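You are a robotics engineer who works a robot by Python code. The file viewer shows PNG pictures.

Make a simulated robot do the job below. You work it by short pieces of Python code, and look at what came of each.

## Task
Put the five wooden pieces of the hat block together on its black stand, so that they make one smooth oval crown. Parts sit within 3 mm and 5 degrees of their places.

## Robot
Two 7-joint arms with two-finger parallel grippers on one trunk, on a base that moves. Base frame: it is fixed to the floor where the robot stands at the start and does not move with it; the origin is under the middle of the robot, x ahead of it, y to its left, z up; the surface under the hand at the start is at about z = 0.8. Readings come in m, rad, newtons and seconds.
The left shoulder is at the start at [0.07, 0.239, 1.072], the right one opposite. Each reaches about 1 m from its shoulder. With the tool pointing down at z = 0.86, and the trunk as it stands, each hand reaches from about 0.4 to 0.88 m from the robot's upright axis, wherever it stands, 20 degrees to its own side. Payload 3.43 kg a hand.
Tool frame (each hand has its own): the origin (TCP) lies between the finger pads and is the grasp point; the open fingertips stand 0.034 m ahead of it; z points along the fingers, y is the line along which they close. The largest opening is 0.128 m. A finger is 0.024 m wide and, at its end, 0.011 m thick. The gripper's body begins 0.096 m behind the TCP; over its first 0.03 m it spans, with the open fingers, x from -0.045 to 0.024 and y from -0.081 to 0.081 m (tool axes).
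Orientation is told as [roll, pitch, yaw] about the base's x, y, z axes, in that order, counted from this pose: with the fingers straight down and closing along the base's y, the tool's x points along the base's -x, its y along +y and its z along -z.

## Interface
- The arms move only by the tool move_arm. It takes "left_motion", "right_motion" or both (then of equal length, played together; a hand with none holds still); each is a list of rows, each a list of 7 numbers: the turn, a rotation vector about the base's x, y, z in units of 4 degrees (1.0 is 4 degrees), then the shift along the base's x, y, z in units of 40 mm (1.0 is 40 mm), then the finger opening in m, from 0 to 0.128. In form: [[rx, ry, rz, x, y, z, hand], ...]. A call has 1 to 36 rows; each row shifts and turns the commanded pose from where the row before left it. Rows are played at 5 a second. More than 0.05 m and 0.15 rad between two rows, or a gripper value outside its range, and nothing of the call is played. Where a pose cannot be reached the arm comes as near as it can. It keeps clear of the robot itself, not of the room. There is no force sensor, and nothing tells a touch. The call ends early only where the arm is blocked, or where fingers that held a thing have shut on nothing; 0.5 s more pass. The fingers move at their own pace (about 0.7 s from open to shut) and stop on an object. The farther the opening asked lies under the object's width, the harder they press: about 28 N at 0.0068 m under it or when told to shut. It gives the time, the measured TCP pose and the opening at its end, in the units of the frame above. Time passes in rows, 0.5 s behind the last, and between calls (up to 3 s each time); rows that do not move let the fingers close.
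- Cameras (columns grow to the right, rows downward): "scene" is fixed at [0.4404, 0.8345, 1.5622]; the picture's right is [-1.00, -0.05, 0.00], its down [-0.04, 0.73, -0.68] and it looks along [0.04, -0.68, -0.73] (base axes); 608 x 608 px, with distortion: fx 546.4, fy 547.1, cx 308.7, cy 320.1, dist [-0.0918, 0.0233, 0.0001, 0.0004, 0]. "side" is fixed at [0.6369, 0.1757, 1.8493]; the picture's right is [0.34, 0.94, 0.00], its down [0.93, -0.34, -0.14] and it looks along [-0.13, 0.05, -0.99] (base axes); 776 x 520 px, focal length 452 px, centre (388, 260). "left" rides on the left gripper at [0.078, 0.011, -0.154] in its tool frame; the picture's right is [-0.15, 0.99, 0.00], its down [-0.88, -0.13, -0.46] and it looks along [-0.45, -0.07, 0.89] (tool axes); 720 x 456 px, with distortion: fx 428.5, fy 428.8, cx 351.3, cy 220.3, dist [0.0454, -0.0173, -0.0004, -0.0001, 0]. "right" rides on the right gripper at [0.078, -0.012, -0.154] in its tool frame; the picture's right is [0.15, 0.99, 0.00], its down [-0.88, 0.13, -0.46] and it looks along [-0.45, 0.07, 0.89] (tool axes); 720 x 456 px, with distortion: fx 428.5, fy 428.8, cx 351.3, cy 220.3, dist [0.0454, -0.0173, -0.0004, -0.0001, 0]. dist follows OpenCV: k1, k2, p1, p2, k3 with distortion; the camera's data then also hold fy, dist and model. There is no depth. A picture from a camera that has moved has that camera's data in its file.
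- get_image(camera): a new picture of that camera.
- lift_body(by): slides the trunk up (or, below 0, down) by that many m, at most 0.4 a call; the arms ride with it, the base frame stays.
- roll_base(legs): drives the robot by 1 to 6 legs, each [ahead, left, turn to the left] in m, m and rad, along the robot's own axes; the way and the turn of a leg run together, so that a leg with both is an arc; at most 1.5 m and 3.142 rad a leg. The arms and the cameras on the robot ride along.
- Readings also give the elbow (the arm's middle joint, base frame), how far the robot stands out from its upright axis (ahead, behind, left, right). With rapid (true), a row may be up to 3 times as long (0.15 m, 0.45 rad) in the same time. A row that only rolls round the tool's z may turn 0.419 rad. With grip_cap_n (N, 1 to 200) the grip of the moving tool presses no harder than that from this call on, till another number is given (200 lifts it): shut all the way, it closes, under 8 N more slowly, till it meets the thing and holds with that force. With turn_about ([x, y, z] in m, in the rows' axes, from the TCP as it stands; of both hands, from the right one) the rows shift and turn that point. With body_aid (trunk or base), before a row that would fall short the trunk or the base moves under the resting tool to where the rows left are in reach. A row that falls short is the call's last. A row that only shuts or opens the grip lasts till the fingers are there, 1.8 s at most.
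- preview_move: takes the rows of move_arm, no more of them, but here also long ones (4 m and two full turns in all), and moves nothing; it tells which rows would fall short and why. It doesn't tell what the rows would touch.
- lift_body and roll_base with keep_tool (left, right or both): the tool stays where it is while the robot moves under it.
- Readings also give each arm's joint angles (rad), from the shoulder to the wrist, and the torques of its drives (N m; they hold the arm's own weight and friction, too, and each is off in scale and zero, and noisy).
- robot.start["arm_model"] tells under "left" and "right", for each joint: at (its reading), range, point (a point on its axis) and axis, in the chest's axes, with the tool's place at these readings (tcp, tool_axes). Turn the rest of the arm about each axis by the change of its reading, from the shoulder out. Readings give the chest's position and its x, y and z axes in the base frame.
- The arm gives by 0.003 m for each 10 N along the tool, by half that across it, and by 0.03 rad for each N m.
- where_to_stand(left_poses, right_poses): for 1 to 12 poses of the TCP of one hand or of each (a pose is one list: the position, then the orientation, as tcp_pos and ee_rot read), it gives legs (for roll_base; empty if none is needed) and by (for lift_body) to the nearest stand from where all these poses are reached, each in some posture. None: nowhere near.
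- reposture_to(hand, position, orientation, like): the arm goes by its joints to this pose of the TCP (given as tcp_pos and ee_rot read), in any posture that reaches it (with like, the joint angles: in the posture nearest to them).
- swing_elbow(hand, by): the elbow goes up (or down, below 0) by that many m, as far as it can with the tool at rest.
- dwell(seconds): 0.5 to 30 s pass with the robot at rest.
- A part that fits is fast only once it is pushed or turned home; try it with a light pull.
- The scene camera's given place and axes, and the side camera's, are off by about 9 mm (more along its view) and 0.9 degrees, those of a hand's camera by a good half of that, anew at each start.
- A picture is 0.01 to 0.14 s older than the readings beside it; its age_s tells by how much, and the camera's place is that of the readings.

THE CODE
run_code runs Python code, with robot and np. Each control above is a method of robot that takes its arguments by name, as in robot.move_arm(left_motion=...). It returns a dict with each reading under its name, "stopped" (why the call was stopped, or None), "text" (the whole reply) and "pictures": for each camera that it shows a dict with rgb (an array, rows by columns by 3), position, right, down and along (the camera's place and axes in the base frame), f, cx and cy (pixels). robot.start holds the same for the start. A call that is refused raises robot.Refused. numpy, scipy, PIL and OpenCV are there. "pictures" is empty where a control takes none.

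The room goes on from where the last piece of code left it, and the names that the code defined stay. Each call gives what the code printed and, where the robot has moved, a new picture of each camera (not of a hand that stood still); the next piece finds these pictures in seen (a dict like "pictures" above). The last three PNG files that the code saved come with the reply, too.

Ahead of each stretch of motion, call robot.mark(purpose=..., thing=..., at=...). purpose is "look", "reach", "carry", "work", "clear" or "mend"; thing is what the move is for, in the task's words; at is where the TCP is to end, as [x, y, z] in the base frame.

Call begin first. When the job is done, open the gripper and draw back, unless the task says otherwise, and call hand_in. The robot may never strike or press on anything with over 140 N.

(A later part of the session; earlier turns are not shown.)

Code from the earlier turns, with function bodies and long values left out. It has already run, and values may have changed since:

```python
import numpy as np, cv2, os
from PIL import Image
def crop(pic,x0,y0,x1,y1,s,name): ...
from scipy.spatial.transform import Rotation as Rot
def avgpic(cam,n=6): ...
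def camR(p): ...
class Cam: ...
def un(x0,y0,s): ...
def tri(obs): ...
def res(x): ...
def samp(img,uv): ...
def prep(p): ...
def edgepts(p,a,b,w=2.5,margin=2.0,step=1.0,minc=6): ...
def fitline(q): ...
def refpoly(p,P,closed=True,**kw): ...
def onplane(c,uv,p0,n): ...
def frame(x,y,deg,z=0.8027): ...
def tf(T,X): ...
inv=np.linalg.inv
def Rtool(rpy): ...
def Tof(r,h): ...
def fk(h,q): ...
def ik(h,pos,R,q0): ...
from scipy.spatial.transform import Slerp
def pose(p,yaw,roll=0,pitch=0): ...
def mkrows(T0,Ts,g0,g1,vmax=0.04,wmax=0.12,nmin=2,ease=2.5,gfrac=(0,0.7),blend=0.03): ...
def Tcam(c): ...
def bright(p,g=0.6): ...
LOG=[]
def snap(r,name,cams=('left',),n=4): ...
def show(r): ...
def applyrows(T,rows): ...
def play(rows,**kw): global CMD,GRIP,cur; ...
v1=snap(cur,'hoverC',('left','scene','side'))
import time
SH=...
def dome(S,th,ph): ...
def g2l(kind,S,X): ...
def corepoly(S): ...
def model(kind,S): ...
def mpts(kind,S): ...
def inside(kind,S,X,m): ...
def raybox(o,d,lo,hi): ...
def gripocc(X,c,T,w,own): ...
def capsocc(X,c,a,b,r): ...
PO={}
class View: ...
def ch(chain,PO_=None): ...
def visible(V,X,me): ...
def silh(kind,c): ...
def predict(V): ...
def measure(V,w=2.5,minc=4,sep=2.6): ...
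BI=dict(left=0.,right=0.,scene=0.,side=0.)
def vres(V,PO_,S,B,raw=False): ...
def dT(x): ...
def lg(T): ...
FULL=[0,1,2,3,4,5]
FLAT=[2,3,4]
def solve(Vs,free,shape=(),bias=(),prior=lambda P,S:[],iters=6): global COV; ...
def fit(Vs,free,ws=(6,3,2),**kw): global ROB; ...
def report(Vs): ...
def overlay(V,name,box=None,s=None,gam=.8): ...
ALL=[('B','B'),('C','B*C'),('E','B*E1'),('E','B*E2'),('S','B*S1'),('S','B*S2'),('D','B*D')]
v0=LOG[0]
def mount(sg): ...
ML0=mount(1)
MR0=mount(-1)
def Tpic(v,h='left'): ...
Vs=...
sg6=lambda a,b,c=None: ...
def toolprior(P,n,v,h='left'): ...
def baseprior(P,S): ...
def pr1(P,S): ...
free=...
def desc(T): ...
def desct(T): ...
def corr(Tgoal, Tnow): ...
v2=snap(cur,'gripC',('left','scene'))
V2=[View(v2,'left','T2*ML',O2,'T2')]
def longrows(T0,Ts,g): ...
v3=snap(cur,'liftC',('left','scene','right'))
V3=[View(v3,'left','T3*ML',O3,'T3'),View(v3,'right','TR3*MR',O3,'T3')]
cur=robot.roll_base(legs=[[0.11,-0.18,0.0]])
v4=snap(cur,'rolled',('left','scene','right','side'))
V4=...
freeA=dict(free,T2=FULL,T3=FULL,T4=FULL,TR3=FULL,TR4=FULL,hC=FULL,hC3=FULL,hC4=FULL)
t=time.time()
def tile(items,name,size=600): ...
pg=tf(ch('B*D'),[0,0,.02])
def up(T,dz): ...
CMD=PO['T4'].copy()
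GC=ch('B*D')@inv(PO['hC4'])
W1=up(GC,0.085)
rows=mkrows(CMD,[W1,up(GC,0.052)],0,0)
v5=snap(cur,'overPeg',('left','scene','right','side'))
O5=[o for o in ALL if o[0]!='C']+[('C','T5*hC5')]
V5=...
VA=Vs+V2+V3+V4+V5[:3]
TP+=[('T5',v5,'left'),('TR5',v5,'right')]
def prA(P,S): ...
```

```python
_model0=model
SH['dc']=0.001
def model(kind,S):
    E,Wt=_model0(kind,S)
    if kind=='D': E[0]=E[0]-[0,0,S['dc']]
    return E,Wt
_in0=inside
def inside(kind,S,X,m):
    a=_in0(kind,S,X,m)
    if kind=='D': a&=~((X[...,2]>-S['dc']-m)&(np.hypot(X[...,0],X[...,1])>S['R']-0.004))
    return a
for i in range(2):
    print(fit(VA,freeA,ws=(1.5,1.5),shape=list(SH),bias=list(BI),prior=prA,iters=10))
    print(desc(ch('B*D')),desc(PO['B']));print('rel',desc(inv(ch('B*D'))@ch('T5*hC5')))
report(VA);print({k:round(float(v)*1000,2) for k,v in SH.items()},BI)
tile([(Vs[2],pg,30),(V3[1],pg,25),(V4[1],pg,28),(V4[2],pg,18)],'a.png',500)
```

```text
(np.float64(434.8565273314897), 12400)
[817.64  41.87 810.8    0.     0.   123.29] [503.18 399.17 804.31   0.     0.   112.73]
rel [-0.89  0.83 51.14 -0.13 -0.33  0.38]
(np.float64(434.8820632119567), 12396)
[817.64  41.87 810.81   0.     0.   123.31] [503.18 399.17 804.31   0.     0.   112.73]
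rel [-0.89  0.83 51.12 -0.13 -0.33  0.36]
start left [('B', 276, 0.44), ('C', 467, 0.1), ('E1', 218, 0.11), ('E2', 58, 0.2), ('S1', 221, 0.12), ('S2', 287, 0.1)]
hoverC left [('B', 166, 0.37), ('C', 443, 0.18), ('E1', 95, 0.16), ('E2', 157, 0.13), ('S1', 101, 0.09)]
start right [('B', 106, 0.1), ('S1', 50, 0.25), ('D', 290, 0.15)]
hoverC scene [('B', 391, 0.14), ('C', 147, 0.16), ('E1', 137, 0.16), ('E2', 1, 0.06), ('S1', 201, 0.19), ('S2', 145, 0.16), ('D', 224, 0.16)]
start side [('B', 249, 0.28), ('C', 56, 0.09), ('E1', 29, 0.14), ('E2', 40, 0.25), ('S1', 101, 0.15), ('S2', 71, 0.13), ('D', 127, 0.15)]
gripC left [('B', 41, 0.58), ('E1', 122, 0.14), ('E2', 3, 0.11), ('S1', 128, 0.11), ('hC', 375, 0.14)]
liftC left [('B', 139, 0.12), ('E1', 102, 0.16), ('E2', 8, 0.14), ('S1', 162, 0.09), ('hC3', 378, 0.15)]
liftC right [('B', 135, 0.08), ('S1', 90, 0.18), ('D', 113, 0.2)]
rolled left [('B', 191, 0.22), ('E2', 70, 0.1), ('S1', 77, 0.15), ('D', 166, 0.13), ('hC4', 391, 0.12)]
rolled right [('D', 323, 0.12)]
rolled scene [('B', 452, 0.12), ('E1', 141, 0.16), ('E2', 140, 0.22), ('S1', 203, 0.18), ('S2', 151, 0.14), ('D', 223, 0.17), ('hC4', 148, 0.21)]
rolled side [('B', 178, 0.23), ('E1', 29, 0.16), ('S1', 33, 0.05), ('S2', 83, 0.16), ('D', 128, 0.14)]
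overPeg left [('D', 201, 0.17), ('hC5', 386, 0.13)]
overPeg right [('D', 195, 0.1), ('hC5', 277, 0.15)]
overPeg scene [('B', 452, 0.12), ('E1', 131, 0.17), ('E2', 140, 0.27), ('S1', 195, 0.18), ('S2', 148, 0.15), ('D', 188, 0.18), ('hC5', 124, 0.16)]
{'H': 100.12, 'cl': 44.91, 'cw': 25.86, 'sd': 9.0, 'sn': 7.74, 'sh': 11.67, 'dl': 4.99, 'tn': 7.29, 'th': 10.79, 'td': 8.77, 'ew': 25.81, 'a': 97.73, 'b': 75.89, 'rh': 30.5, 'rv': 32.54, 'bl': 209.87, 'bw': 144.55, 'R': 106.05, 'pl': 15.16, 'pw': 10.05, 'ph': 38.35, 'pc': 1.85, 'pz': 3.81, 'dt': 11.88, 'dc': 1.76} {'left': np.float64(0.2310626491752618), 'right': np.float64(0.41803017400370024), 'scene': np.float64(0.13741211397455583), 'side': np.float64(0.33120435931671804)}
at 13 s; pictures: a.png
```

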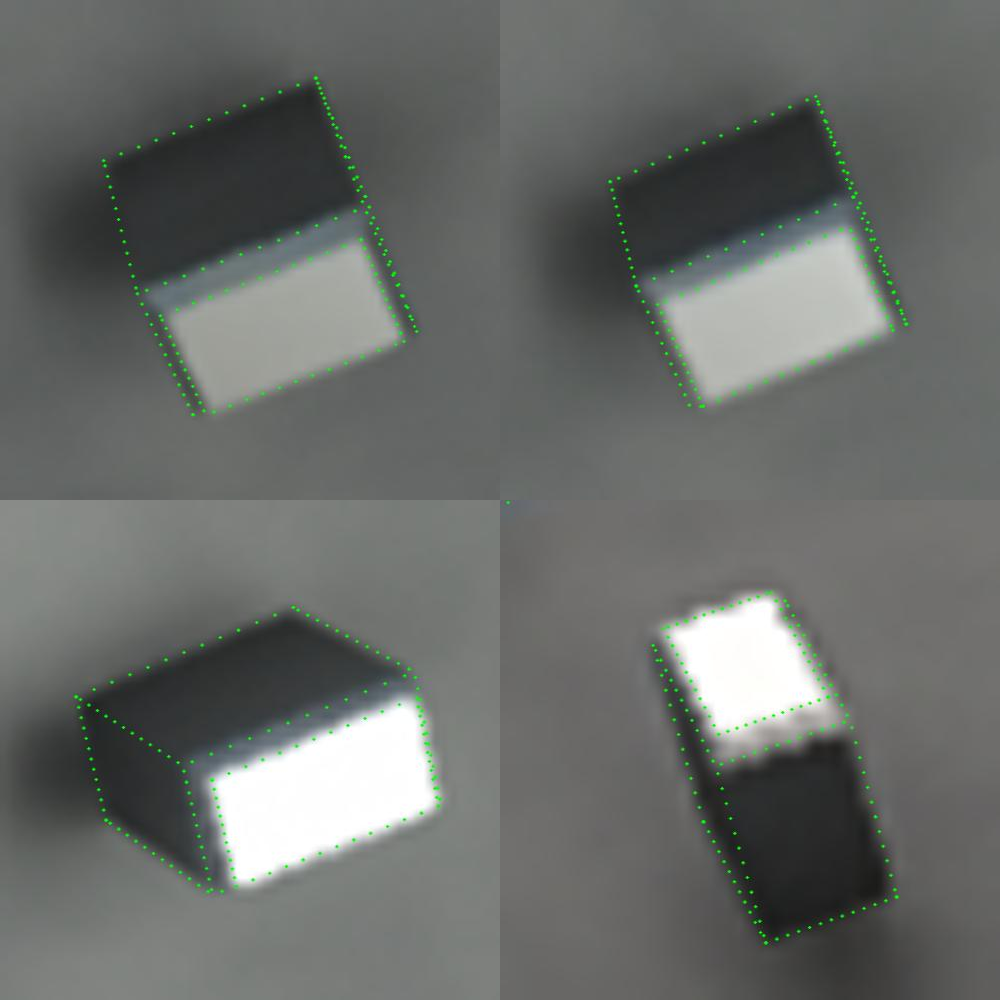

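```python
WORLD={'B':('B','B'),'E1':('E','B*E1'),'E2':('E','B*E2'),'S1':('S','B*S1'),'S2':('S','B*S2'),'D':('D','B*D')}
LAST=dict(T='T5',h='hC5',TR='TR5');TW=np.tile([2,2,2,1.3,1.3,1.2],2)
def look(name,held=None,extra={},ws=(6,3,1.5,1.5),hinit=None,hsig=None,pic=None):
    global VL
    v=snap(cur,name,('left','scene','right','side'));k=len(LOG);T,h,TR=f'T{k}',f'h{k}',f'TR{k}'
    PO[T]=Tpic(v);PO[T][:3,3]=(PO[T][:3,3]+v['TL'][:3,3])/2;PO[TR]=PO[LAST['TR']].copy();O=list(WORLD.values());fr={T:FULL,TR:FULL,**extra}
    if held:
        PO[h]=PO[LAST['h']].copy() if hinit is None else inv(PO[T])@hinit;h0=PO[h].copy();O.append((held,T+'*'+h));fr[h]=FULL
    VL=[View(v,'left',T+'*ML',O,T),View(v,'right',TR+'*MR',O,T),View(v,'scene','scene',O,T),View(v,'side','side',O,T,wt=.5)]
    pri=lambda P,S:[toolprior(P,T,v)*TW,toolprior(P,TR,v,'right')*TW]
    fit(VL,fr,ws=ws,prior=pri);report(VL);v.update(VL=VL,fr=fr,pri=pri,T=T,h=h,TRn=TR)
    print('tool',desct(PO[T]),'minus cmd',(desct(PO[T])-desct(CMD)).round(2))
    if held:
        print('in hand change',desc(inv(h0)@PO[h]),'world',desc(ch(T+'*'+h)));LAST['h']=h
    LAST.update(T=T,TR=TR)
    if pic is not None: tile([(VL[0],pic,200),(VL[1],pic,110),(VL[2],pic,70),(VL[3],pic,60)],'a.png',700)
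    return v
def heldT(): return ch(LAST['T']+'*'+LAST['h'])
def cmdfor(Tpiece): return corr(Tpiece@inv(PO[LAST['h']]),PO[LAST['T']])
TD=ch('B*D')
rows=mkrows(CMD,[cmdfor(up(TD,0.045)),cmdfor(up(TD,0.029))],0,0,vmax=0.006,ease=1,blend=0.002)
print(len(rows));play(rows)
v=look('pegIn','C');print('rel',desc(inv(TD)@heldT()))
```

```text
5
stopped None clock 14.6
left_tcp_pos [0.8034, 0.0669, 0.922]
left_ee_rot [-0.005, -0.002, -0.991]
left_gripper_width 0.0518
left_joint angles [1.447, 0.639, -1.457, 1.464, 1.47, -1.593, -0.175]
left_joint torques [19.82, 0.89, 14.81, 0.9, -0.12, 0.23, 0.07]
chest position [0.1203, -0.1784, 1.1967]
robot x, y, heading [0.1141, -0.1797, 0.007]
cmd [0.8038 0.0667 0.9223] [-0.0019 -0.0051 -0.9899]
pegIn left [('D', 206, 0.17), ('h7', 389, 0.14)]
pegIn right [('D', 178, 0.1), ('h7', 256, 0.12)]
pegIn scene [('B', 452, 0.12), ('E1', 131, 0.15), ('E2', 140, 0.26), ('S1', 192, 0.19), ('S2', 150, 0.14), ('D', 180, 0.18), ('h7', 111, 0.13)]
pegIn side [('B', 223, 0.18), ('E1', 19, 0.14), ('E2', 11, 1.23), ('S2', 146, 0.18), ('D', 13, 0.15)]
tool [803.11  65.49 922.27  -0.31  -0.12 -56.88] minus cmd [-0.68 -1.17 -0.06 -0.2   0.17 -0.16]
in hand change [-0.01  0.01  0.    0.01  0.   -0.01] world [817.68  42.38 839.35   0.26   0.   123.15]
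rel [ 0.41 -0.31 28.55  0.26  0.   -0.16]
at 15 s; pictures: scene, left, side
```

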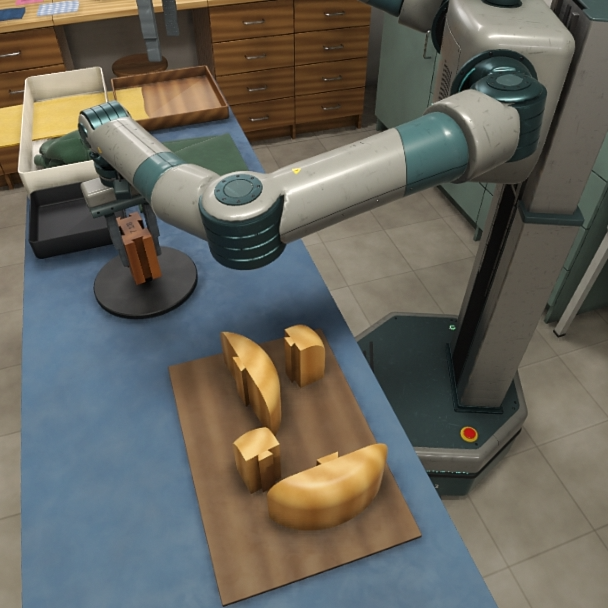

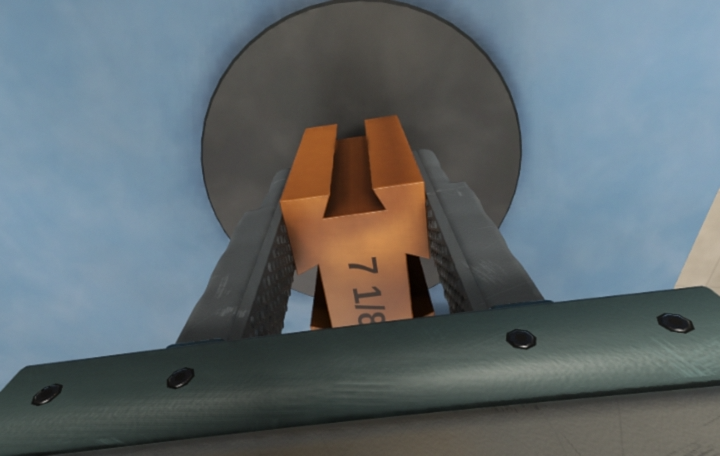

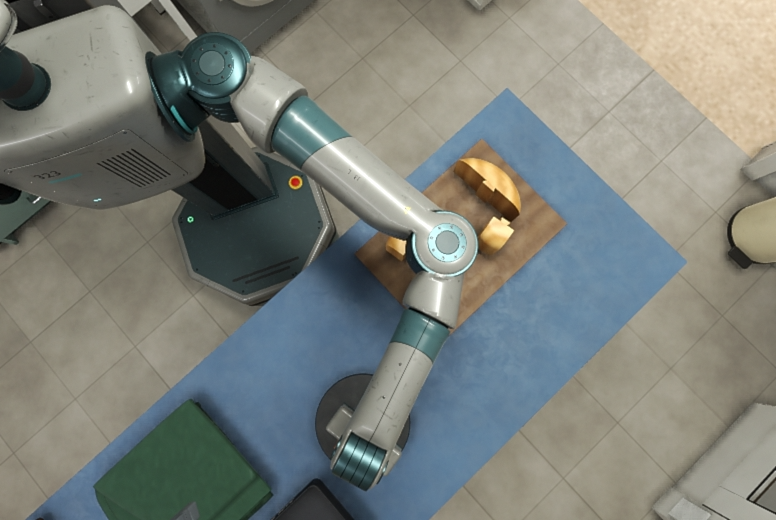

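```python
def mix(A,B,a):
    T=np.eye(4);T[:3,:3]=Slerp([0,1],Rot.from_matrix([A[:3,:3],B[:3,:3]]))(a).as_matrix();T[:3,3]=A[:3,3]+(B[:3,3]-A[:3,3])*a;T[2,3]=B[2,3];return T
rows=mkrows(CMD,[mix(CMD,cmdfor(up(TD,-0.0025)),0.6)],0,0,vmax=0.009,ease=2)
print(len(rows));play(rows)
v=look('coreHome','C');print('rel',desc(inv(TD)@heldT()))
```

```text
6
stopped None clock 16.1
left_tcp_pos [0.803, 0.0646, 0.8936]
left_ee_rot [-0.001, -0.004, -0.983]
left_gripper_width 0.0518
left_joint angles [1.405, 0.634, -1.464, 1.454, 1.435, -1.555, -0.171]
left_joint torques [17.22, 1.76, 12.57, 0.05, -0.32, 1.01, 0.04]
chest position [0.1183, -0.1793, 1.196]
robot x, y, heading [0.114, -0.1797, 0.007]
cmd [0.8036 0.0662 0.8913] [ 0.0008 -0.0051 -0.9882]
coreHome left [('D', 201, 0.18), ('h8', 390, 0.14)]
coreHome right [('D', 193, 0.1), ('h8', 239, 0.15)]
coreHome scene [('B', 452, 0.12), ('E1', 133, 0.15), ('E2', 137, 0.22), ('S1', 192, 0.18), ('S2', 148, 0.14), ('D', 174, 0.18), ('h8', 99, 0.14)]
coreHome side [('B', 225, 0.19), ('E1', 21, 0.15), ('E2', 10, 1.25), ('S2', 142, 0.17), ('D', 13, 0.13)]
tool [802.87  65.06 893.68  -0.04  -0.16 -56.46] minus cmd [-0.68 -1.15  2.39 -0.09  0.13  0.16]
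in hand change [ 0.02 -0.02  0.03 -0.01 -0.    0.01] world [817.97  42.25 810.81  -0.02   0.04 123.57]
rel [ 0.14 -0.49  0.01 -0.02  0.04  0.27]
at 16 s; pictures: scene, left, side
```

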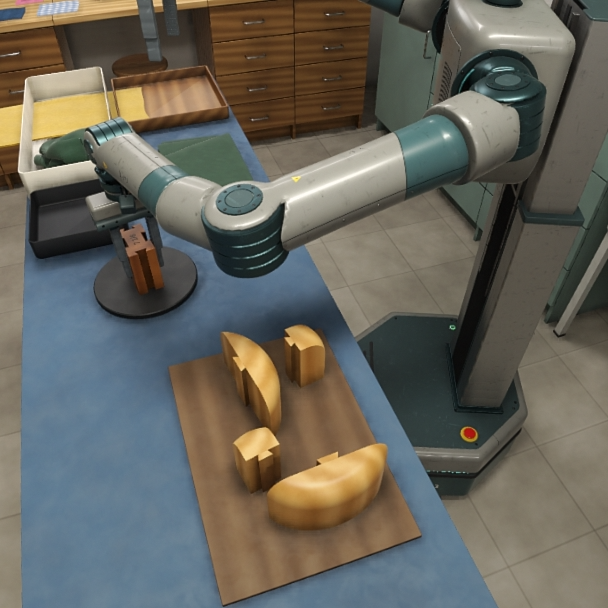

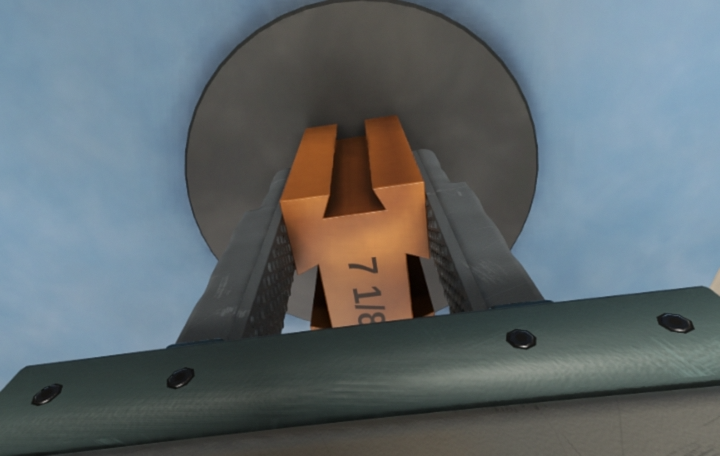

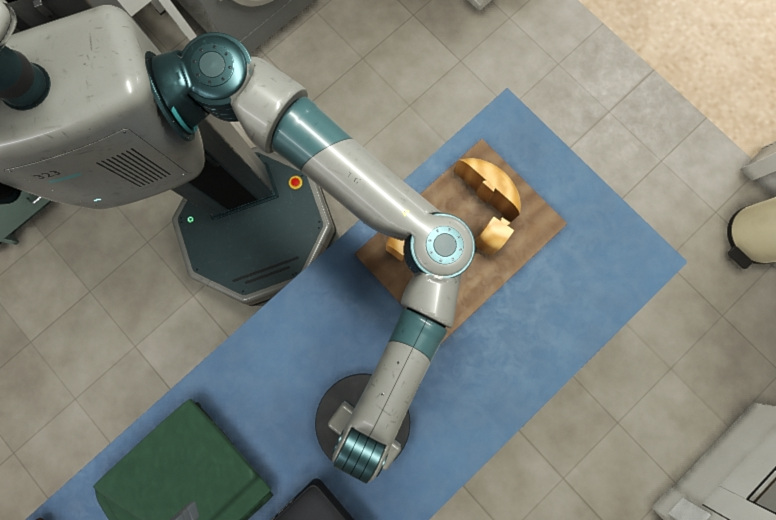

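```python
PO['K']=inv(TD)@heldT();PO['K']=frame(PO['K'][0,3],PO['K'][1,3],0.27,0);WORLD['K']=('C','B*D*K')
OFF=np.array([-0.0003,-0.0011,0])
def ff(T):
    T=T.copy();T[:3,3]-=OFF;return T
def yawof(T): return np.degrees(np.arctan2(T[1,0],T[0,0]))
TE=ch('B*E1');G=ff(pose(tf(TE,[-0.021,0,0.083])[0],yawof(TE)-180))
robot.mark(purpose='clear',thing='middle piece of the hat block',at=[0.803,0.066,0.975])
play([[0,0,0,0,0,0,0.078]]+mkrows(CMD,[up(CMD,0.08)],0.078,0.078,vmax=0.035,ease=1.5))
v=look('coreFree',None,{'K':FLAT});print('K',desc(PO['K']))
robot.mark(purpose='reach',thing='first end piece of the hat block',at=[float(x) for x in G[:3,3]])
rows=mkrows(CMD,[up(G,0.095),G],0.078,0.078,vmax=0.045,blend=0.03);print(len(rows))
play(rows)
v=look('atE1');print('tool in piece',desct(inv(TE)@PO[LAST['T']]))
```

```text
stopped None clock 17.8
left_tcp_pos [0.8014, 0.0654, 0.9722]
left_ee_rot [-0.002, -0.004, -0.983]
left_gripper_width 0.0779
left_joint angles [1.522, 0.639, -1.44, 1.473, 1.52, -1.662, -0.159]
left_joint torques [19.1, 0.31, 13.65, 0.27, 0.03, 0.01, 0.02]
chest position [0.12, -0.1789, 1.1935]
robot x, y, heading [0.114, -0.1796, 0.007]
cmd [0.8036 0.0662 0.9713] [ 0.0008 -0.0051 -0.9882]
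coreFree left [('D', 243, 0.16), ('K', 456, 0.12)]
coreFree right [('D', 216, 0.11), ('K', 318, 0.13)]
coreFree scene [('B', 452, 0.13), ('E1', 132, 0.15), ('E2', 140, 0.26), ('S1', 191, 0.18), ('S2', 147, 0.15), ('D', 187, 0.18), ('K', 109, 0.13)]
coreFree side [('B', 215, 0.21), ('E1', 18, 0.12), ('E2', 12, 1.48), ('S2', 144, 0.18), ('D', 10, 0.15)]
tool [802.5   65.07 972.14  -0.12  -0.17 -56.43] minus cmd [-1.05 -1.14  0.85 -0.17  0.12  0.19]
K [ 0.04 -0.51  0.    0.    0.    0.27]
15
stopped None clock 22.0
left_tcp_pos [0.53, 0.4585, 0.887]
left_ee_rot [-0.001, -0.001, -0.967]
left_gripper_width 0.0779
left_joint angles [1.255, 1.616, -1.463, 1.81, 1.534, -1.363, -0.77]
left_joint torques [6.11, 6.26, 13.8, -0.39, -0.02, 0.0, 0.12]
chest position [0.1185, -0.1777, 1.1949]
robot x, y, heading [0.114, -0.1796, 0.007]
cmd [0.5293 0.4596 0.8873] [ 0.     0.    -0.968]
atE1 left [('B', 83, 0.48), ('E1', 298, 0.21), ('S1', 82, 0.33), ('S2', 179, 0.19)]
atE1 right [('D', 225, 0.12), ('K', 340, 0.14)]
atE1 scene [('B', 295, 0.12), ('E1', 44, 0.14), ('S2', 148, 0.16), ('D', 119, 0.16), ('K', 74, 0.15)]
atE1 side [('B', 207, 0.32), ('E1', 16, 0.3), ('E2', 42, 0.2), ('S1', 101, 0.1), ('S2', 33, 0.19), ('D', 126, 0.14), ('K', 45, 0.2)]
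tool [529.28 458.49 885.84  -0.03   0.   -55.52] minus cmd [ 0.   -1.11 -1.47 -0.03  0.   -0.06]
tool in piece [-21.18  -0.24  81.52  -0.03   0.   179.94]
at 22 s; pictures: scene, left, side
```

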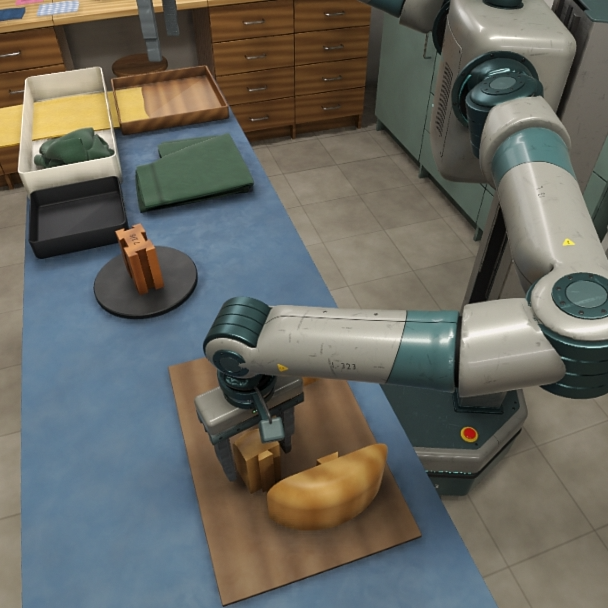

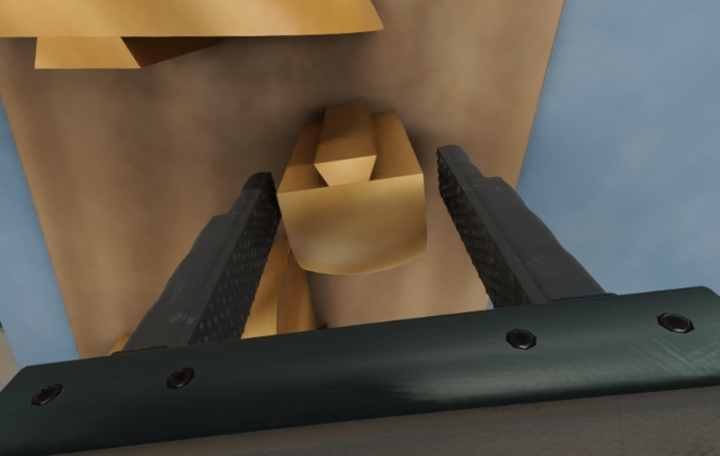

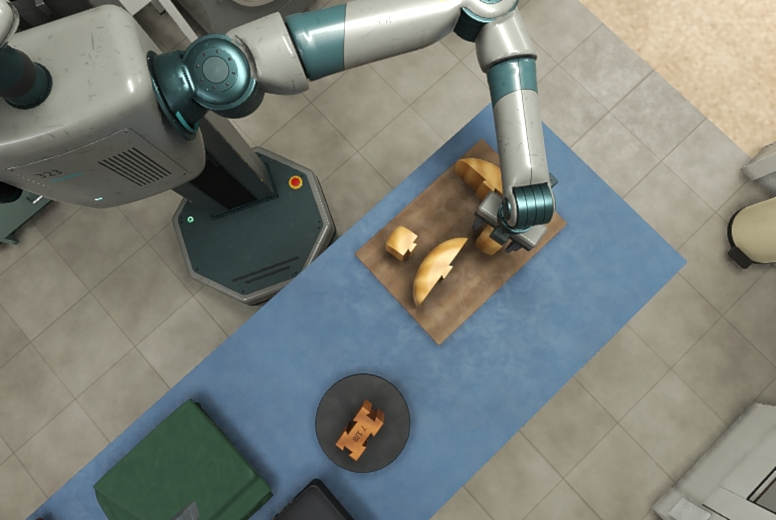

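```python
crop(bright(v['left'],.5),290,85,420,200,9,'b.png')
TK=ch('B*D*K');GAP=0.00035
def target(n):
    TK=ch('B*D*K');l=SH['cl']+GAP;w=SH['cw']+GAP
    return TK@{'E1':frame(-l,0,0,0),'E2':frame(l,0,180,0),'S1':frame(0,w,-90,0),'S2':frame(0,-w,90,0)}[n]
play([[0,0,0,0,0,0,0.0]])
del WORLD['E1']
v=look('gripE1','E',hinit=TE)
if 0.047<cur['left_gripper_width']<0.054:
    OFF=np.array([-0.0007,-0.0012,0])
    GT=ff(target('E1')@inv(PO[LAST['h']]))
    robot.mark(purpose='carry',thing='first end piece of the hat block',at=[float(x) for x in GT[:3,3]])
    rows=mkrows(CMD,[up(CMD,0.145),up(GT,0.135),up(GT,0.109)],0,0,vmax=0.042,blend=0.025);print(len(rows))
    pv=robot.preview_move(left_motion=rows)['text'];print(pv)
    if pv.startswith('every row'):
        play(rows)
        v=look('overE1','E',{'K':FLAT},pic=tf(target('E1'),[0,0,.1]));print('rel',desc(inv(target('E1'))@heldT()),'K',desc(PO['K']))
```

```text
stopped None clock 23.5
left_tcp_pos [0.5302, 0.4587, 0.8873]
left_ee_rot [0.0, -0.001, -0.968]
left_gripper_width 0.0509
left_joint angles [1.255, 1.614, -1.459, 1.808, 1.536, -1.365, -0.773]
left_joint torques [5.55, 7.06, 12.72, -0.26, -0.33, 0.01, 0.11]
chest position [0.1184, -0.178, 1.1949]
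robot x, y, heading [0.114, -0.1797, 0.007]
cmd [0.5293 0.4596 0.8873] [ 0.     0.    -0.968]
gripE1 left [('B', 100, 0.32), ('S1', 39, 0.62), ('S2', 179, 0.17), ('h11', 255, 0.18)]
gripE1 right [('D', 227, 0.13), ('K', 341, 0.14)]
gripE1 scene [('B', 294, 0.13), ('S2', 145, 0.15), ('D', 119, 0.17), ('K', 74, 0.14), ('h11', 36, 0.23)]
gripE1 side [('B', 207, 0.32), ('E2', 42, 0.21), ('S1', 100, 0.11), ('S2', 33, 0.17), ('D', 126, 0.14), ('K', 45, 0.19), ('h11', 14, 0.29)]
tool [529.54 458.65 886.31  -0.08   0.01 -55.61] minus cmd [ 0.26 -0.95 -1.   -0.08  0.01 -0.15]
in hand change [-0.6  -0.31  0.23  0.07 -0.04 -0.02] world [517.39 476.11 804.35   0.05  -0.04 124.44]
20
every row is in reach
stopped None clock 28.0
left_tcp_pos [0.8563, -0.0106, 1.0026]
left_ee_rot [0.002, -0.001, -0.983]
left_gripper_width 0.0509
left_joint angles [1.559, 0.407, -1.41, 1.199, 1.496, -1.709, -0.201]
left_joint torques [21.2, 0.75, 13.09, 1.05, -0.14, 0.2, 0.05]
chest position [0.1203, -0.1784, 1.1978]
robot x, y, heading [0.114, -0.1796, 0.007]
cmd [ 0.8556 -0.012   1.0018] [-0.0006 -0.0006 -0.9856]
overE1 left [('D', 148, 0.12), ('K', 157, 0.13), ('h12', 224, 0.16)]
overE1 right [('D', 173, 0.1), ('K', 239, 0.14), ('h12', 45, 0.18)]
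overE1 scene [('B', 453, 0.13), ('E2', 141, 0.2), ('S1', 214, 0.18), ('S2', 155, 0.13), ('D', 185, 0.17), ('K', 101, 0.15), ('h12', 136, 0.17)]
overE1 side [('B', 236, 0.2), ('E2', 15, 0.2), ('S1', 52, 0.12), ('S2', 150, 0.18), ('D', 32, 0.1)]
tool [ 855.21  -11.38 1003.05    0.1     0.03  -56.43] minus cmd [-0.36  0.57  1.26  0.13  0.06  0.04]
in hand change [ 0.04 -0.02  0.09 -0.01 -0.02 -0.03] world [843.5    6.46 921.18  -0.15  -0.09 123.6 ]
rel [  1.56  -1.46 110.37  -0.15  -0.09   0.02] K [-0.1  -0.51  0.    0.    0.    0.27]
at 28 s; pictures: scene, left, side, b.png, a.png
```

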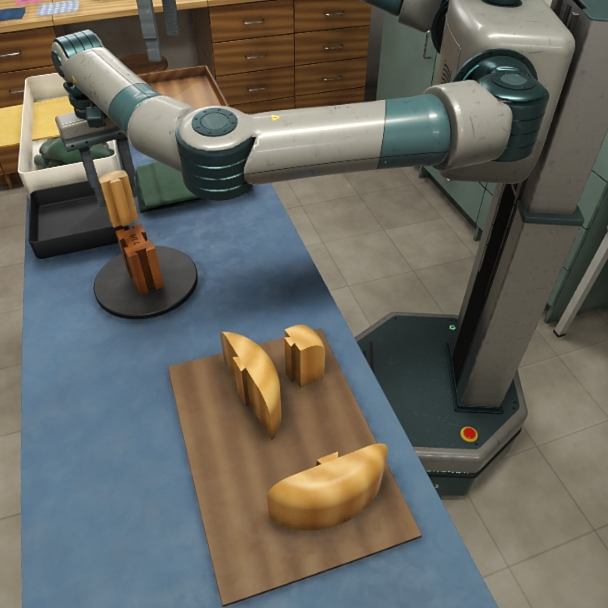

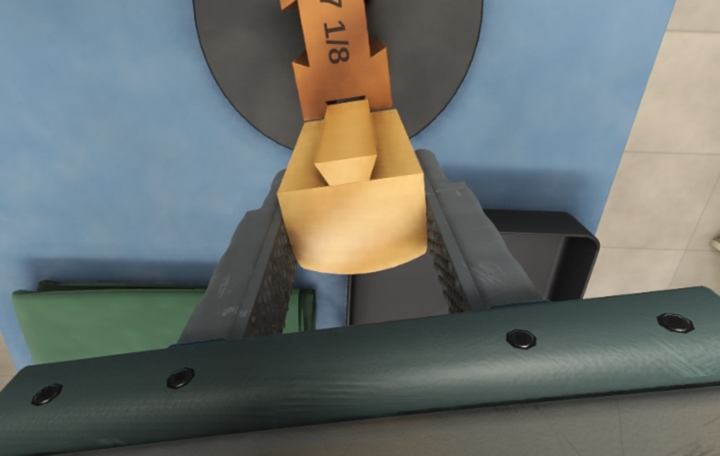

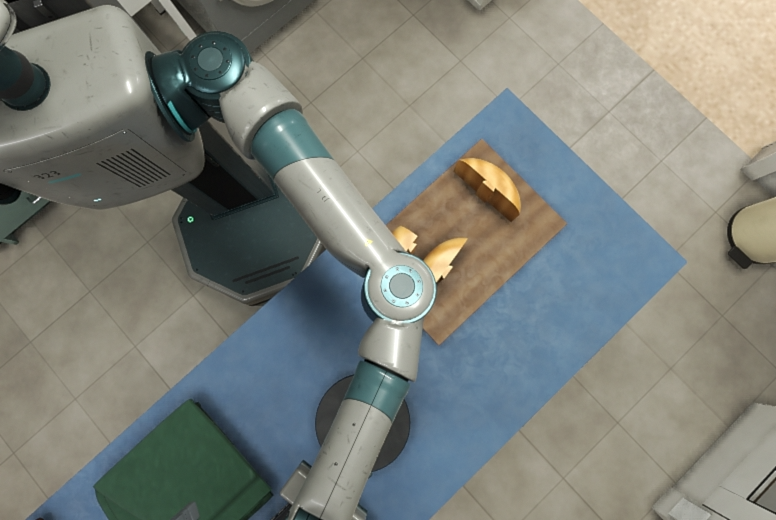

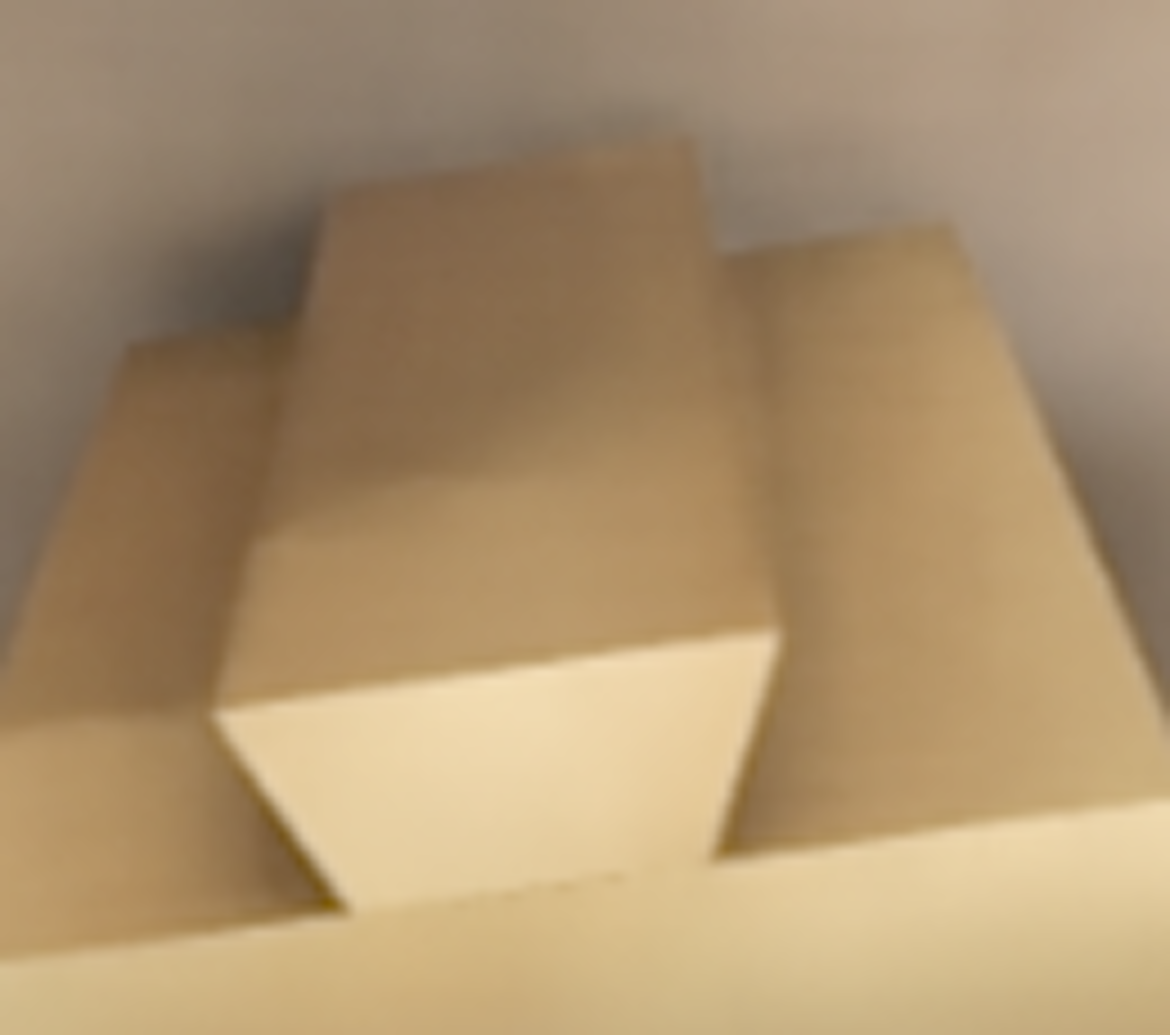

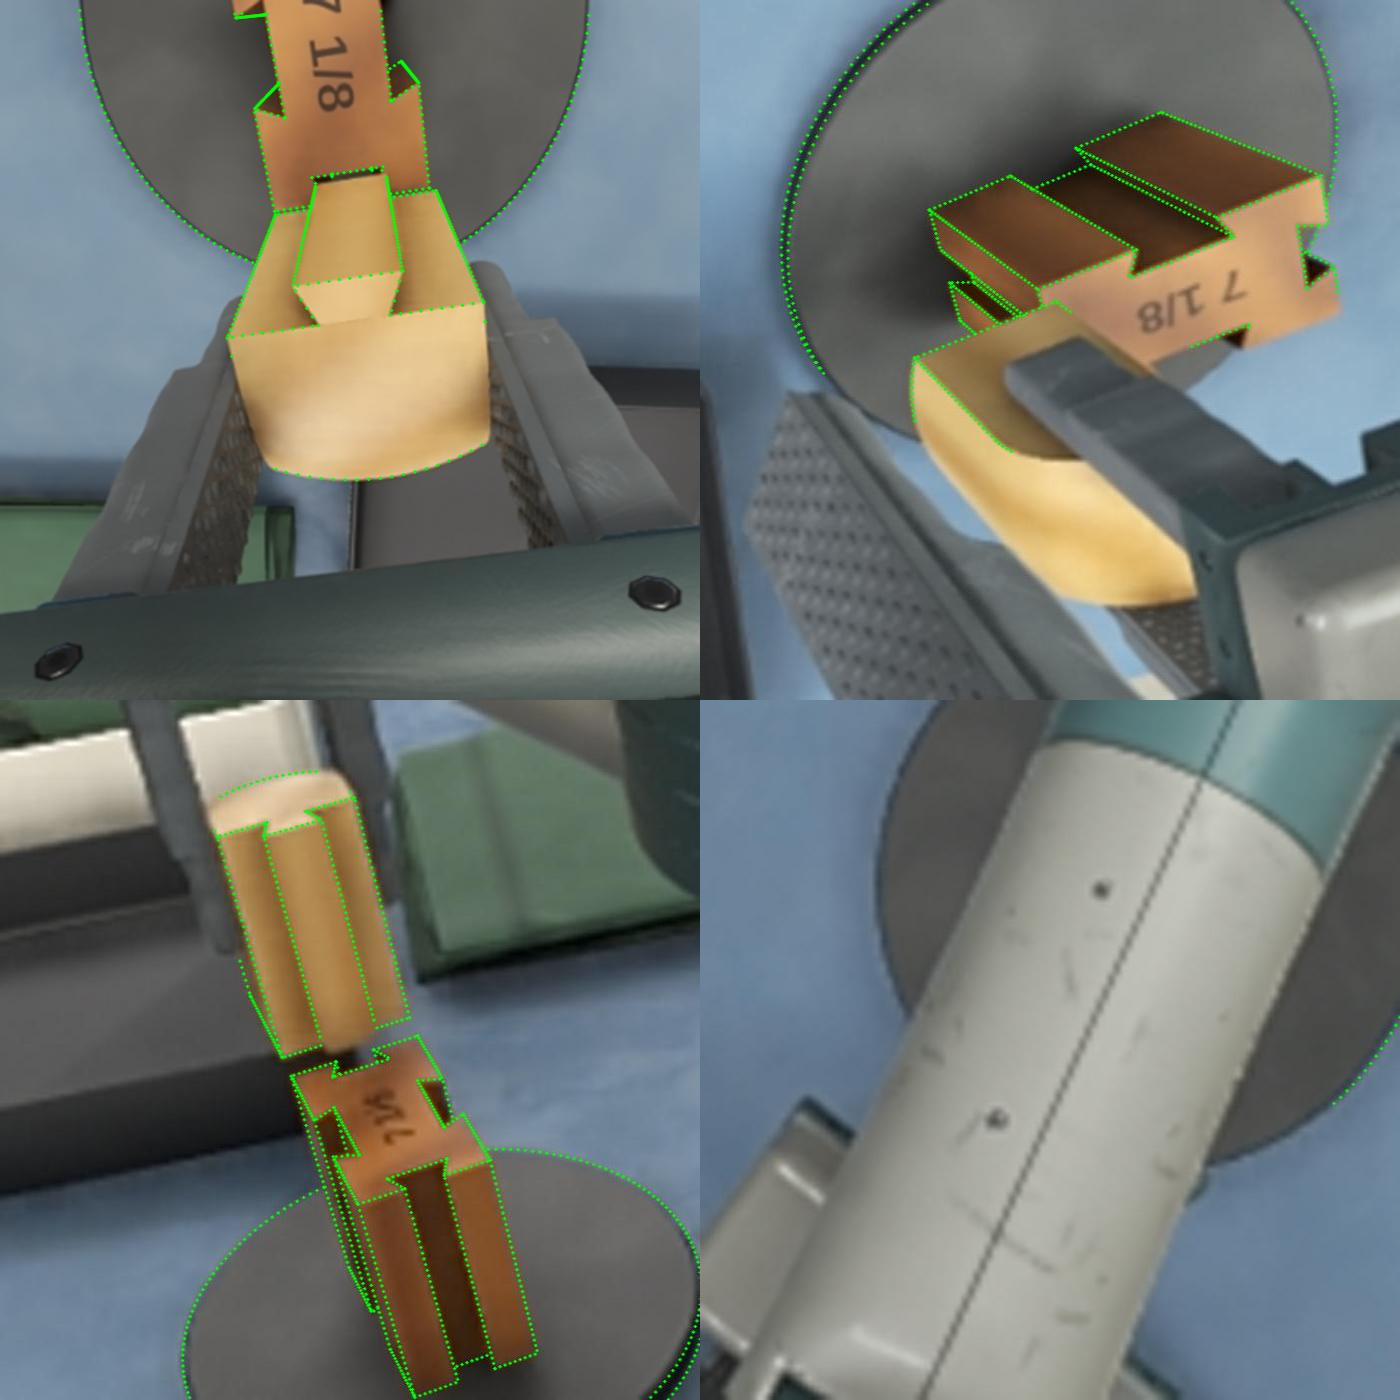

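```python
def at(n,z,out=0.0): return target(n)@frame(-out,0,0,z)
def softcmd(Tpiece,ra=0.0):
    # turn only by the share ra of the error, and bring the piece's lower edge exactly to the goal
    Hn=heldT();T=mix(Hn,Tpiece,ra);T[:3,3]=Tpiece[:3,3];return cmdfor(T)
rows=mkrows(CMD,[softcmd(at('E1',0.105,0.0005),.5),softcmd(at('E1',0.096,0.0005),.5)],0,0,vmax=0.004,ease=1,blend=0.001)
print(len(rows));play(rows)
v=look('inE1','E',{'K':FLAT});print('rel',desc(inv(target('E1'))@heldT()),'K',desc(PO['K']))
```

```text
5
stopped None clock 29.4
left_tcp_pos [0.8556, -0.0136, 0.988]
left_ee_rot [0.002, 0.001, -0.983]
left_gripper_width 0.0509
left_joint angles [1.538, 0.405, -1.412, 1.201, 1.484, -1.691, -0.197]
left_joint torques [21.22, 0.96, 13.06, 1.24, -0.1, 0.13, 0.06]
chest position [0.1202, -0.1787, 1.1978]
robot x, y, heading [0.1141, -0.1796, 0.007]
cmd [ 0.8555 -0.0144  0.9874] [-0.0019 -0.0014 -0.9858]
inE1 left [('D', 147, 0.14), ('K', 159, 0.13), ('h13', 222, 0.15)]
inE1 right [('D', 168, 0.11), ('K', 210, 0.14), ('h13', 42, 0.21)]
inE1 scene [('B', 453, 0.13), ('E2', 141, 0.2), ('S1', 213, 0.18), ('S2', 159, 0.15), ('D', 185, 0.17), ('K', 101, 0.16), ('h13', 124, 0.2)]
inE1 side [('B', 234, 0.2), ('E2', 15, 0.26), ('S1', 52, 0.11), ('S2', 149, 0.18), ('D', 33, 0.16)]
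tool [855.27 -13.98 988.18   0.13   0.11 -56.43] minus cmd [-0.27  0.38  0.75  0.24  0.19  0.05]
in hand change [ 0.03 -0.01 -0.03 -0.   -0.02 -0.  ] world [843.53   4.02 906.31  -0.18  -0.19 123.59]
rel [-0.46 -0.17 95.5  -0.18 -0.19  0.04] K [-0.12 -0.49  0.    0.    0.    0.24]
at 29 s; pictures: scene, left, side
```

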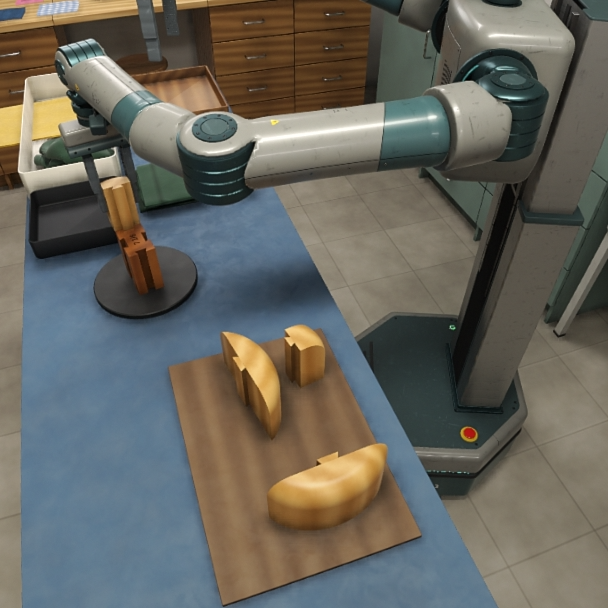

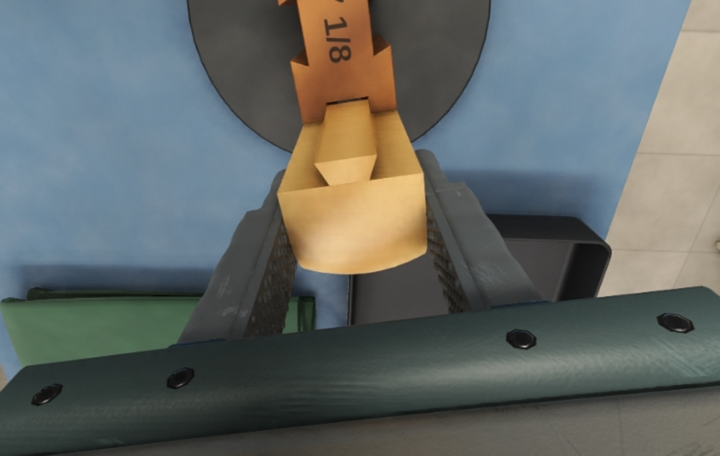

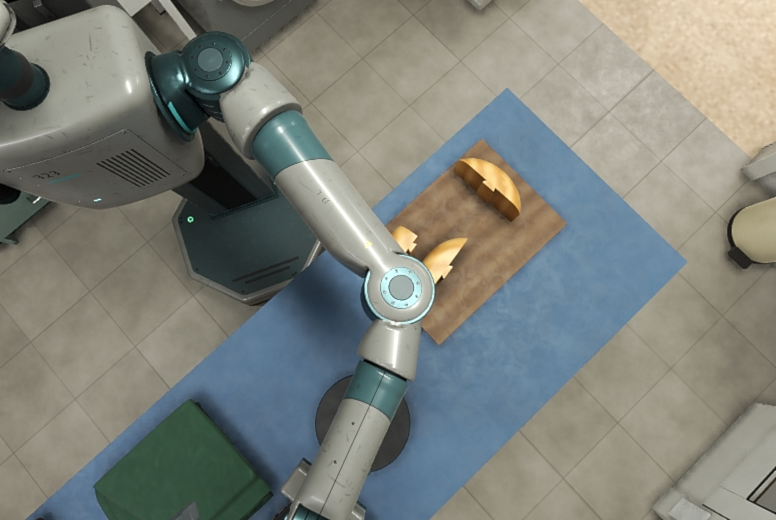

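```python
rows=mkrows(CMD,[softcmd(at('E1',0.088,0.0001),.6),softcmd(at('E1',-0.002,0.0),.8)],0,0,vmax=0.012,ease=3,blend=0.002)
print(len(rows));play(rows)
v=look('homeE1','E',{'K':FLAT});print('rel',desc(inv(target('E1'))@heldT()),'K',desc(PO['K']))
```

```text
11
stopped None clock 31.9
left_tcp_pos [0.8543, -0.016, 0.8923]
left_ee_rot [-0.002, -0.004, -0.984]
left_gripper_width 0.0509
left_joint angles [1.421, 0.401, -1.461, 1.182, 1.422, -1.559, -0.213]
left_joint torques [19.32, 0.81, 10.54, 0.69, -0.23, 0.22, -0.01]
chest position [0.1178, -0.1807, 1.1971]
robot x, y, heading [0.114, -0.1797, 0.007]
cmd [ 0.8552 -0.0138  0.89  ] [-0.0044 -0.004  -0.9863]
homeE1 left [('D', 130, 0.17), ('K', 201, 0.14), ('h14', 95, 0.19)]
homeE1 right [('D', 169, 0.09), ('K', 64, 0.11), ('h14', 48, 0.09)]
homeE1 scene [('B', 453, 0.12), ('E2', 141, 0.21), ('S1', 214, 0.18), ('S2', 158, 0.13), ('D', 182, 0.16), ('K', 91, 0.17), ('h14', 16, 0.64)]
homeE1 side [('B', 237, 0.21), ('E2', 20, 0.89), ('S1', 60, 0.12), ('S2', 151, 0.17), ('D', 37, 0.09)]
tool [855.28 -14.74 892.86  -0.11  -0.16 -56.43] minus cmd [ 0.09 -0.96  2.88  0.14  0.07  0.08]
in hand change [ 0.08 -0.01  0.26 -0.01  0.01  0.02] world [843.43   2.83 811.16   0.06   0.09 123.6 ]
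rel [-0.93 -0.03  0.35  0.06  0.09  0.41] K [-0.59 -0.17  0.    0.    0.   -0.11]
at 32 s; pictures: scene, left, side
```

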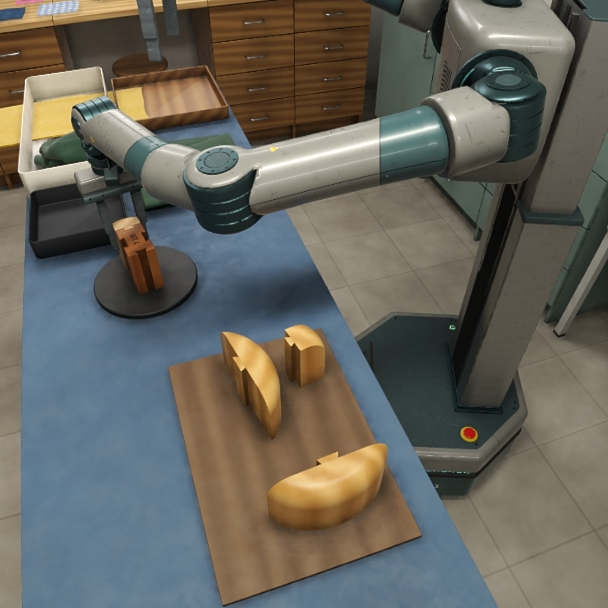

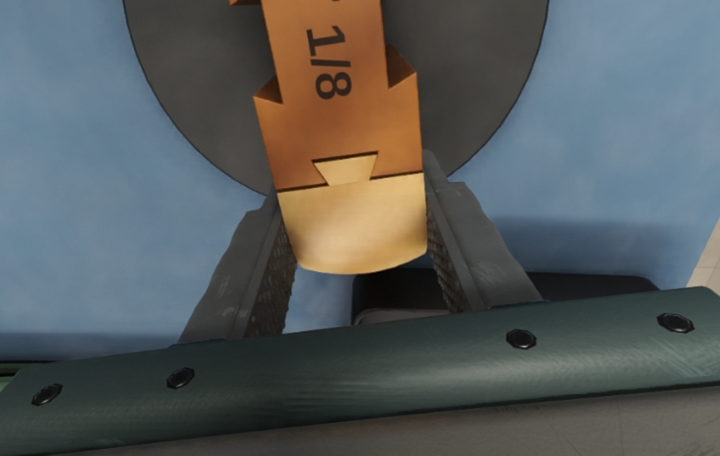

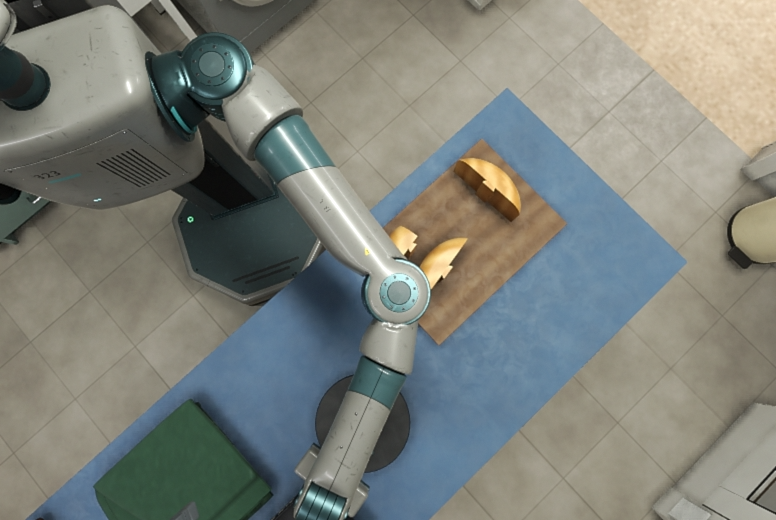

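```python
u=target('E1')[:3,0]*0.0018+[0,0,0.002]
play([[0,0,0,*(u/0.04/2).tolist(),0.0]]*2)
v=look('snugE1','E',{'K':FLAT});print('rel',desc(inv(target('E1'))@heldT()),'K',desc(PO['K']))
def setdown(n):
    T=inv(ch('B*D'))@heldT();PO['K'+n]=frame(T[0,3],T[1,3],yawof(T),0);WORLD['K'+n]=(n[0],'B*D*K'+n)
setdown('E1')
robot.mark(purpose='clear',thing='first end piece of the hat block',at=[0.854,-0.012,0.972])
play([[0,0,0,0,0,0,0.078]]+mkrows(CMD,[up(CMD,0.08)],0.078,0.078,vmax=0.035,ease=1.5))
v=look('freeE1',None,{'K':FLAT,'KE1':[2,3,4,5]});print('K',desc(PO['K']),'E1',desc(PO['KE1']))
OFF=np.array([-0.0003,-0.0011,-0.001])
TE=ch('B*E2');G=ff(pose(tf(TE,[-0.021,0,0.083])[0],yawof(TE)))
robot.mark(purpose='reach',thing='second end piece of the hat block',at=[float(x) for x in G[:3,3]])
rows=mkrows(CMD,[up(G,0.095),G],0.078,0.078,vmax=0.045,wmax=0.135,blend=0.03);print(len(rows))
pv=robot.preview_move(left_motion=rows)['text'];print(pv)
if pv.startswith('every row'):
    play(rows)
    v=look('atE2');print('tool in piece',desct(inv(TE)@PO[LAST['T']]))
```

```text
stopped None clock 32.9
left_tcp_pos [0.8525, -0.0128, 0.8929]
left_ee_rot [-0.004, -0.006, -0.984]
left_gripper_width 0.0509
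left_joint angles [1.421, 0.408, -1.459, 1.194, 1.424, -1.559, -0.209]
left_joint torques [21.0, 1.45, 12.83, 1.44, -0.05, -0.06, 0.15]
chest position [0.1196, -0.1786, 1.1962]
robot x, y, heading [0.1141, -0.1796, 0.007]
cmd [ 0.8542 -0.0123  0.892 ] [-0.0044 -0.004  -0.9863]
snugE1 left [('D', 130, 0.17), ('K', 175, 0.19), ('h15', 42, 0.16)]
snugE1 right [('D', 165, 0.1), ('K', 62, 0.11), ('h15', 49, 0.09)]
snugE1 scene [('B', 453, 0.12), ('E2', 140, 0.2), ('S1', 214, 0.19), ('S2', 160, 0.15), ('D', 181, 0.16), ('K', 90, 0.18), ('h15', 16, 0.57)]
snugE1 side [('B', 240, 0.22), ('E2', 18, 0.8), ('S1', 57, 0.12), ('S2', 151, 0.16), ('D', 37, 0.08)]
tool [854.09 -13.01 893.2   -0.19  -0.25 -56.45] minus cmd [-0.11 -0.74  1.22  0.06 -0.02  0.06]
in hand change [ 0.05 -0.13 -0.21 -0.08 -0.15  0.03] world [842.3    4.51 811.25   0.05   0.03 123.61]
rel [0.12 0.24 0.45 0.05 0.03 0.05] K [ 0.38 -0.13  0.    0.    0.    0.26]
stopped None clock 34.6
left_tcp_pos [0.8535, -0.012, 0.972]
left_ee_rot [-0.004, -0.006, -0.984]
left_gripper_width 0.0782
left_joint angles [1.511, 0.414, -1.407, 1.211, 1.471, -1.676, -0.199]
left_joint torques [21.28, 0.99, 12.61, 1.12, 0.04, 0.01, 0.13]
chest position [0.1193, -0.1787, 1.1963]
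robot x, y, heading [0.114, -0.1797, 0.007]
cmd [ 0.8542 -0.0123  0.972 ] [-0.0044 -0.004  -0.9863]
freeE1 left [('D', 161, 0.13), ('K', 142, 0.1), ('KE1', 86, 0.08)]
freeE1 right [('D', 170, 0.12), ('K', 161, 0.11), ('KE1', 71, 0.1)]
freeE1 scene [('B', 453, 0.12), ('E2', 142, 0.22), ('S1', 214, 0.17), ('S2', 160, 0.15), ('D', 181, 0.16), ('K', 93, 0.14), ('KE1', 18, 0.6)]
freeE1 side [('B', 233, 0.2), ('E2', 15, 0.26), ('S1', 54, 0.11), ('S2', 149, 0.18), ('D', 31, 0.12)]
tool [853.74 -12.13 972.72  -0.23  -0.26 -56.46] minus cmd [-0.46  0.14  0.74  0.02 -0.03  0.05]
K [ 0.43 -0.11  0.    0.    0.    0.29] E1 [-44.8    0.03   0.19   0.     0.     0.34]
16
every row is in reach
stopped None clock 38.3
left_tcp_pos [0.4735, 0.2627, 0.8903]
left_ee_rot [-0.002, 0.001, 0.59]
left_gripper_width 0.0782
left_joint angles [1.183, 1.541, -1.414, 2.372, 1.395, -1.415, 1.429]
left_joint torques [5.98, 6.42, 10.7, 1.57, -0.11, 0.17, 0.12]
chest position [0.117, -0.1779, 1.1968]
robot x, y, heading [0.114, -0.1797, 0.007]
cmd [0.4764 0.2601 0.8883] [0.     0.     0.5859]
atE2 left [('B', 151, 0.26), ('E2', 224, 0.14), ('S1', 38, 0.34), ('S2', 16, 0.37), ('D', 7, 1.71)]
atE2 right [('D', 224, 0.12), ('K', 225, 0.1), ('KE1', 96, 0.11)]
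atE2 scene [('B', 427, 0.12), ('E2', 95, 0.3), ('S1', 207, 0.19), ('S2', 159, 0.14), ('D', 183, 0.15), ('K', 93, 0.16), ('KE1', 18, 0.55)]
atE2 side [('B', 247, 0.24), ('S1', 85, 0.08), ('S2', 126, 0.16), ('D', 104, 0.17), ('K', 37, 0.29), ('KE1', 18, 0.31)]
tool [473.9  261.01 889.68  -0.15   0.16  33.68] minus cmd [-2.54  0.89  1.37 -0.15  0.16  0.11]
tool in piece [-21.77   2.9   85.36  -0.15   0.16   0.11]
at 38 s; pictures: scene, left, side
```

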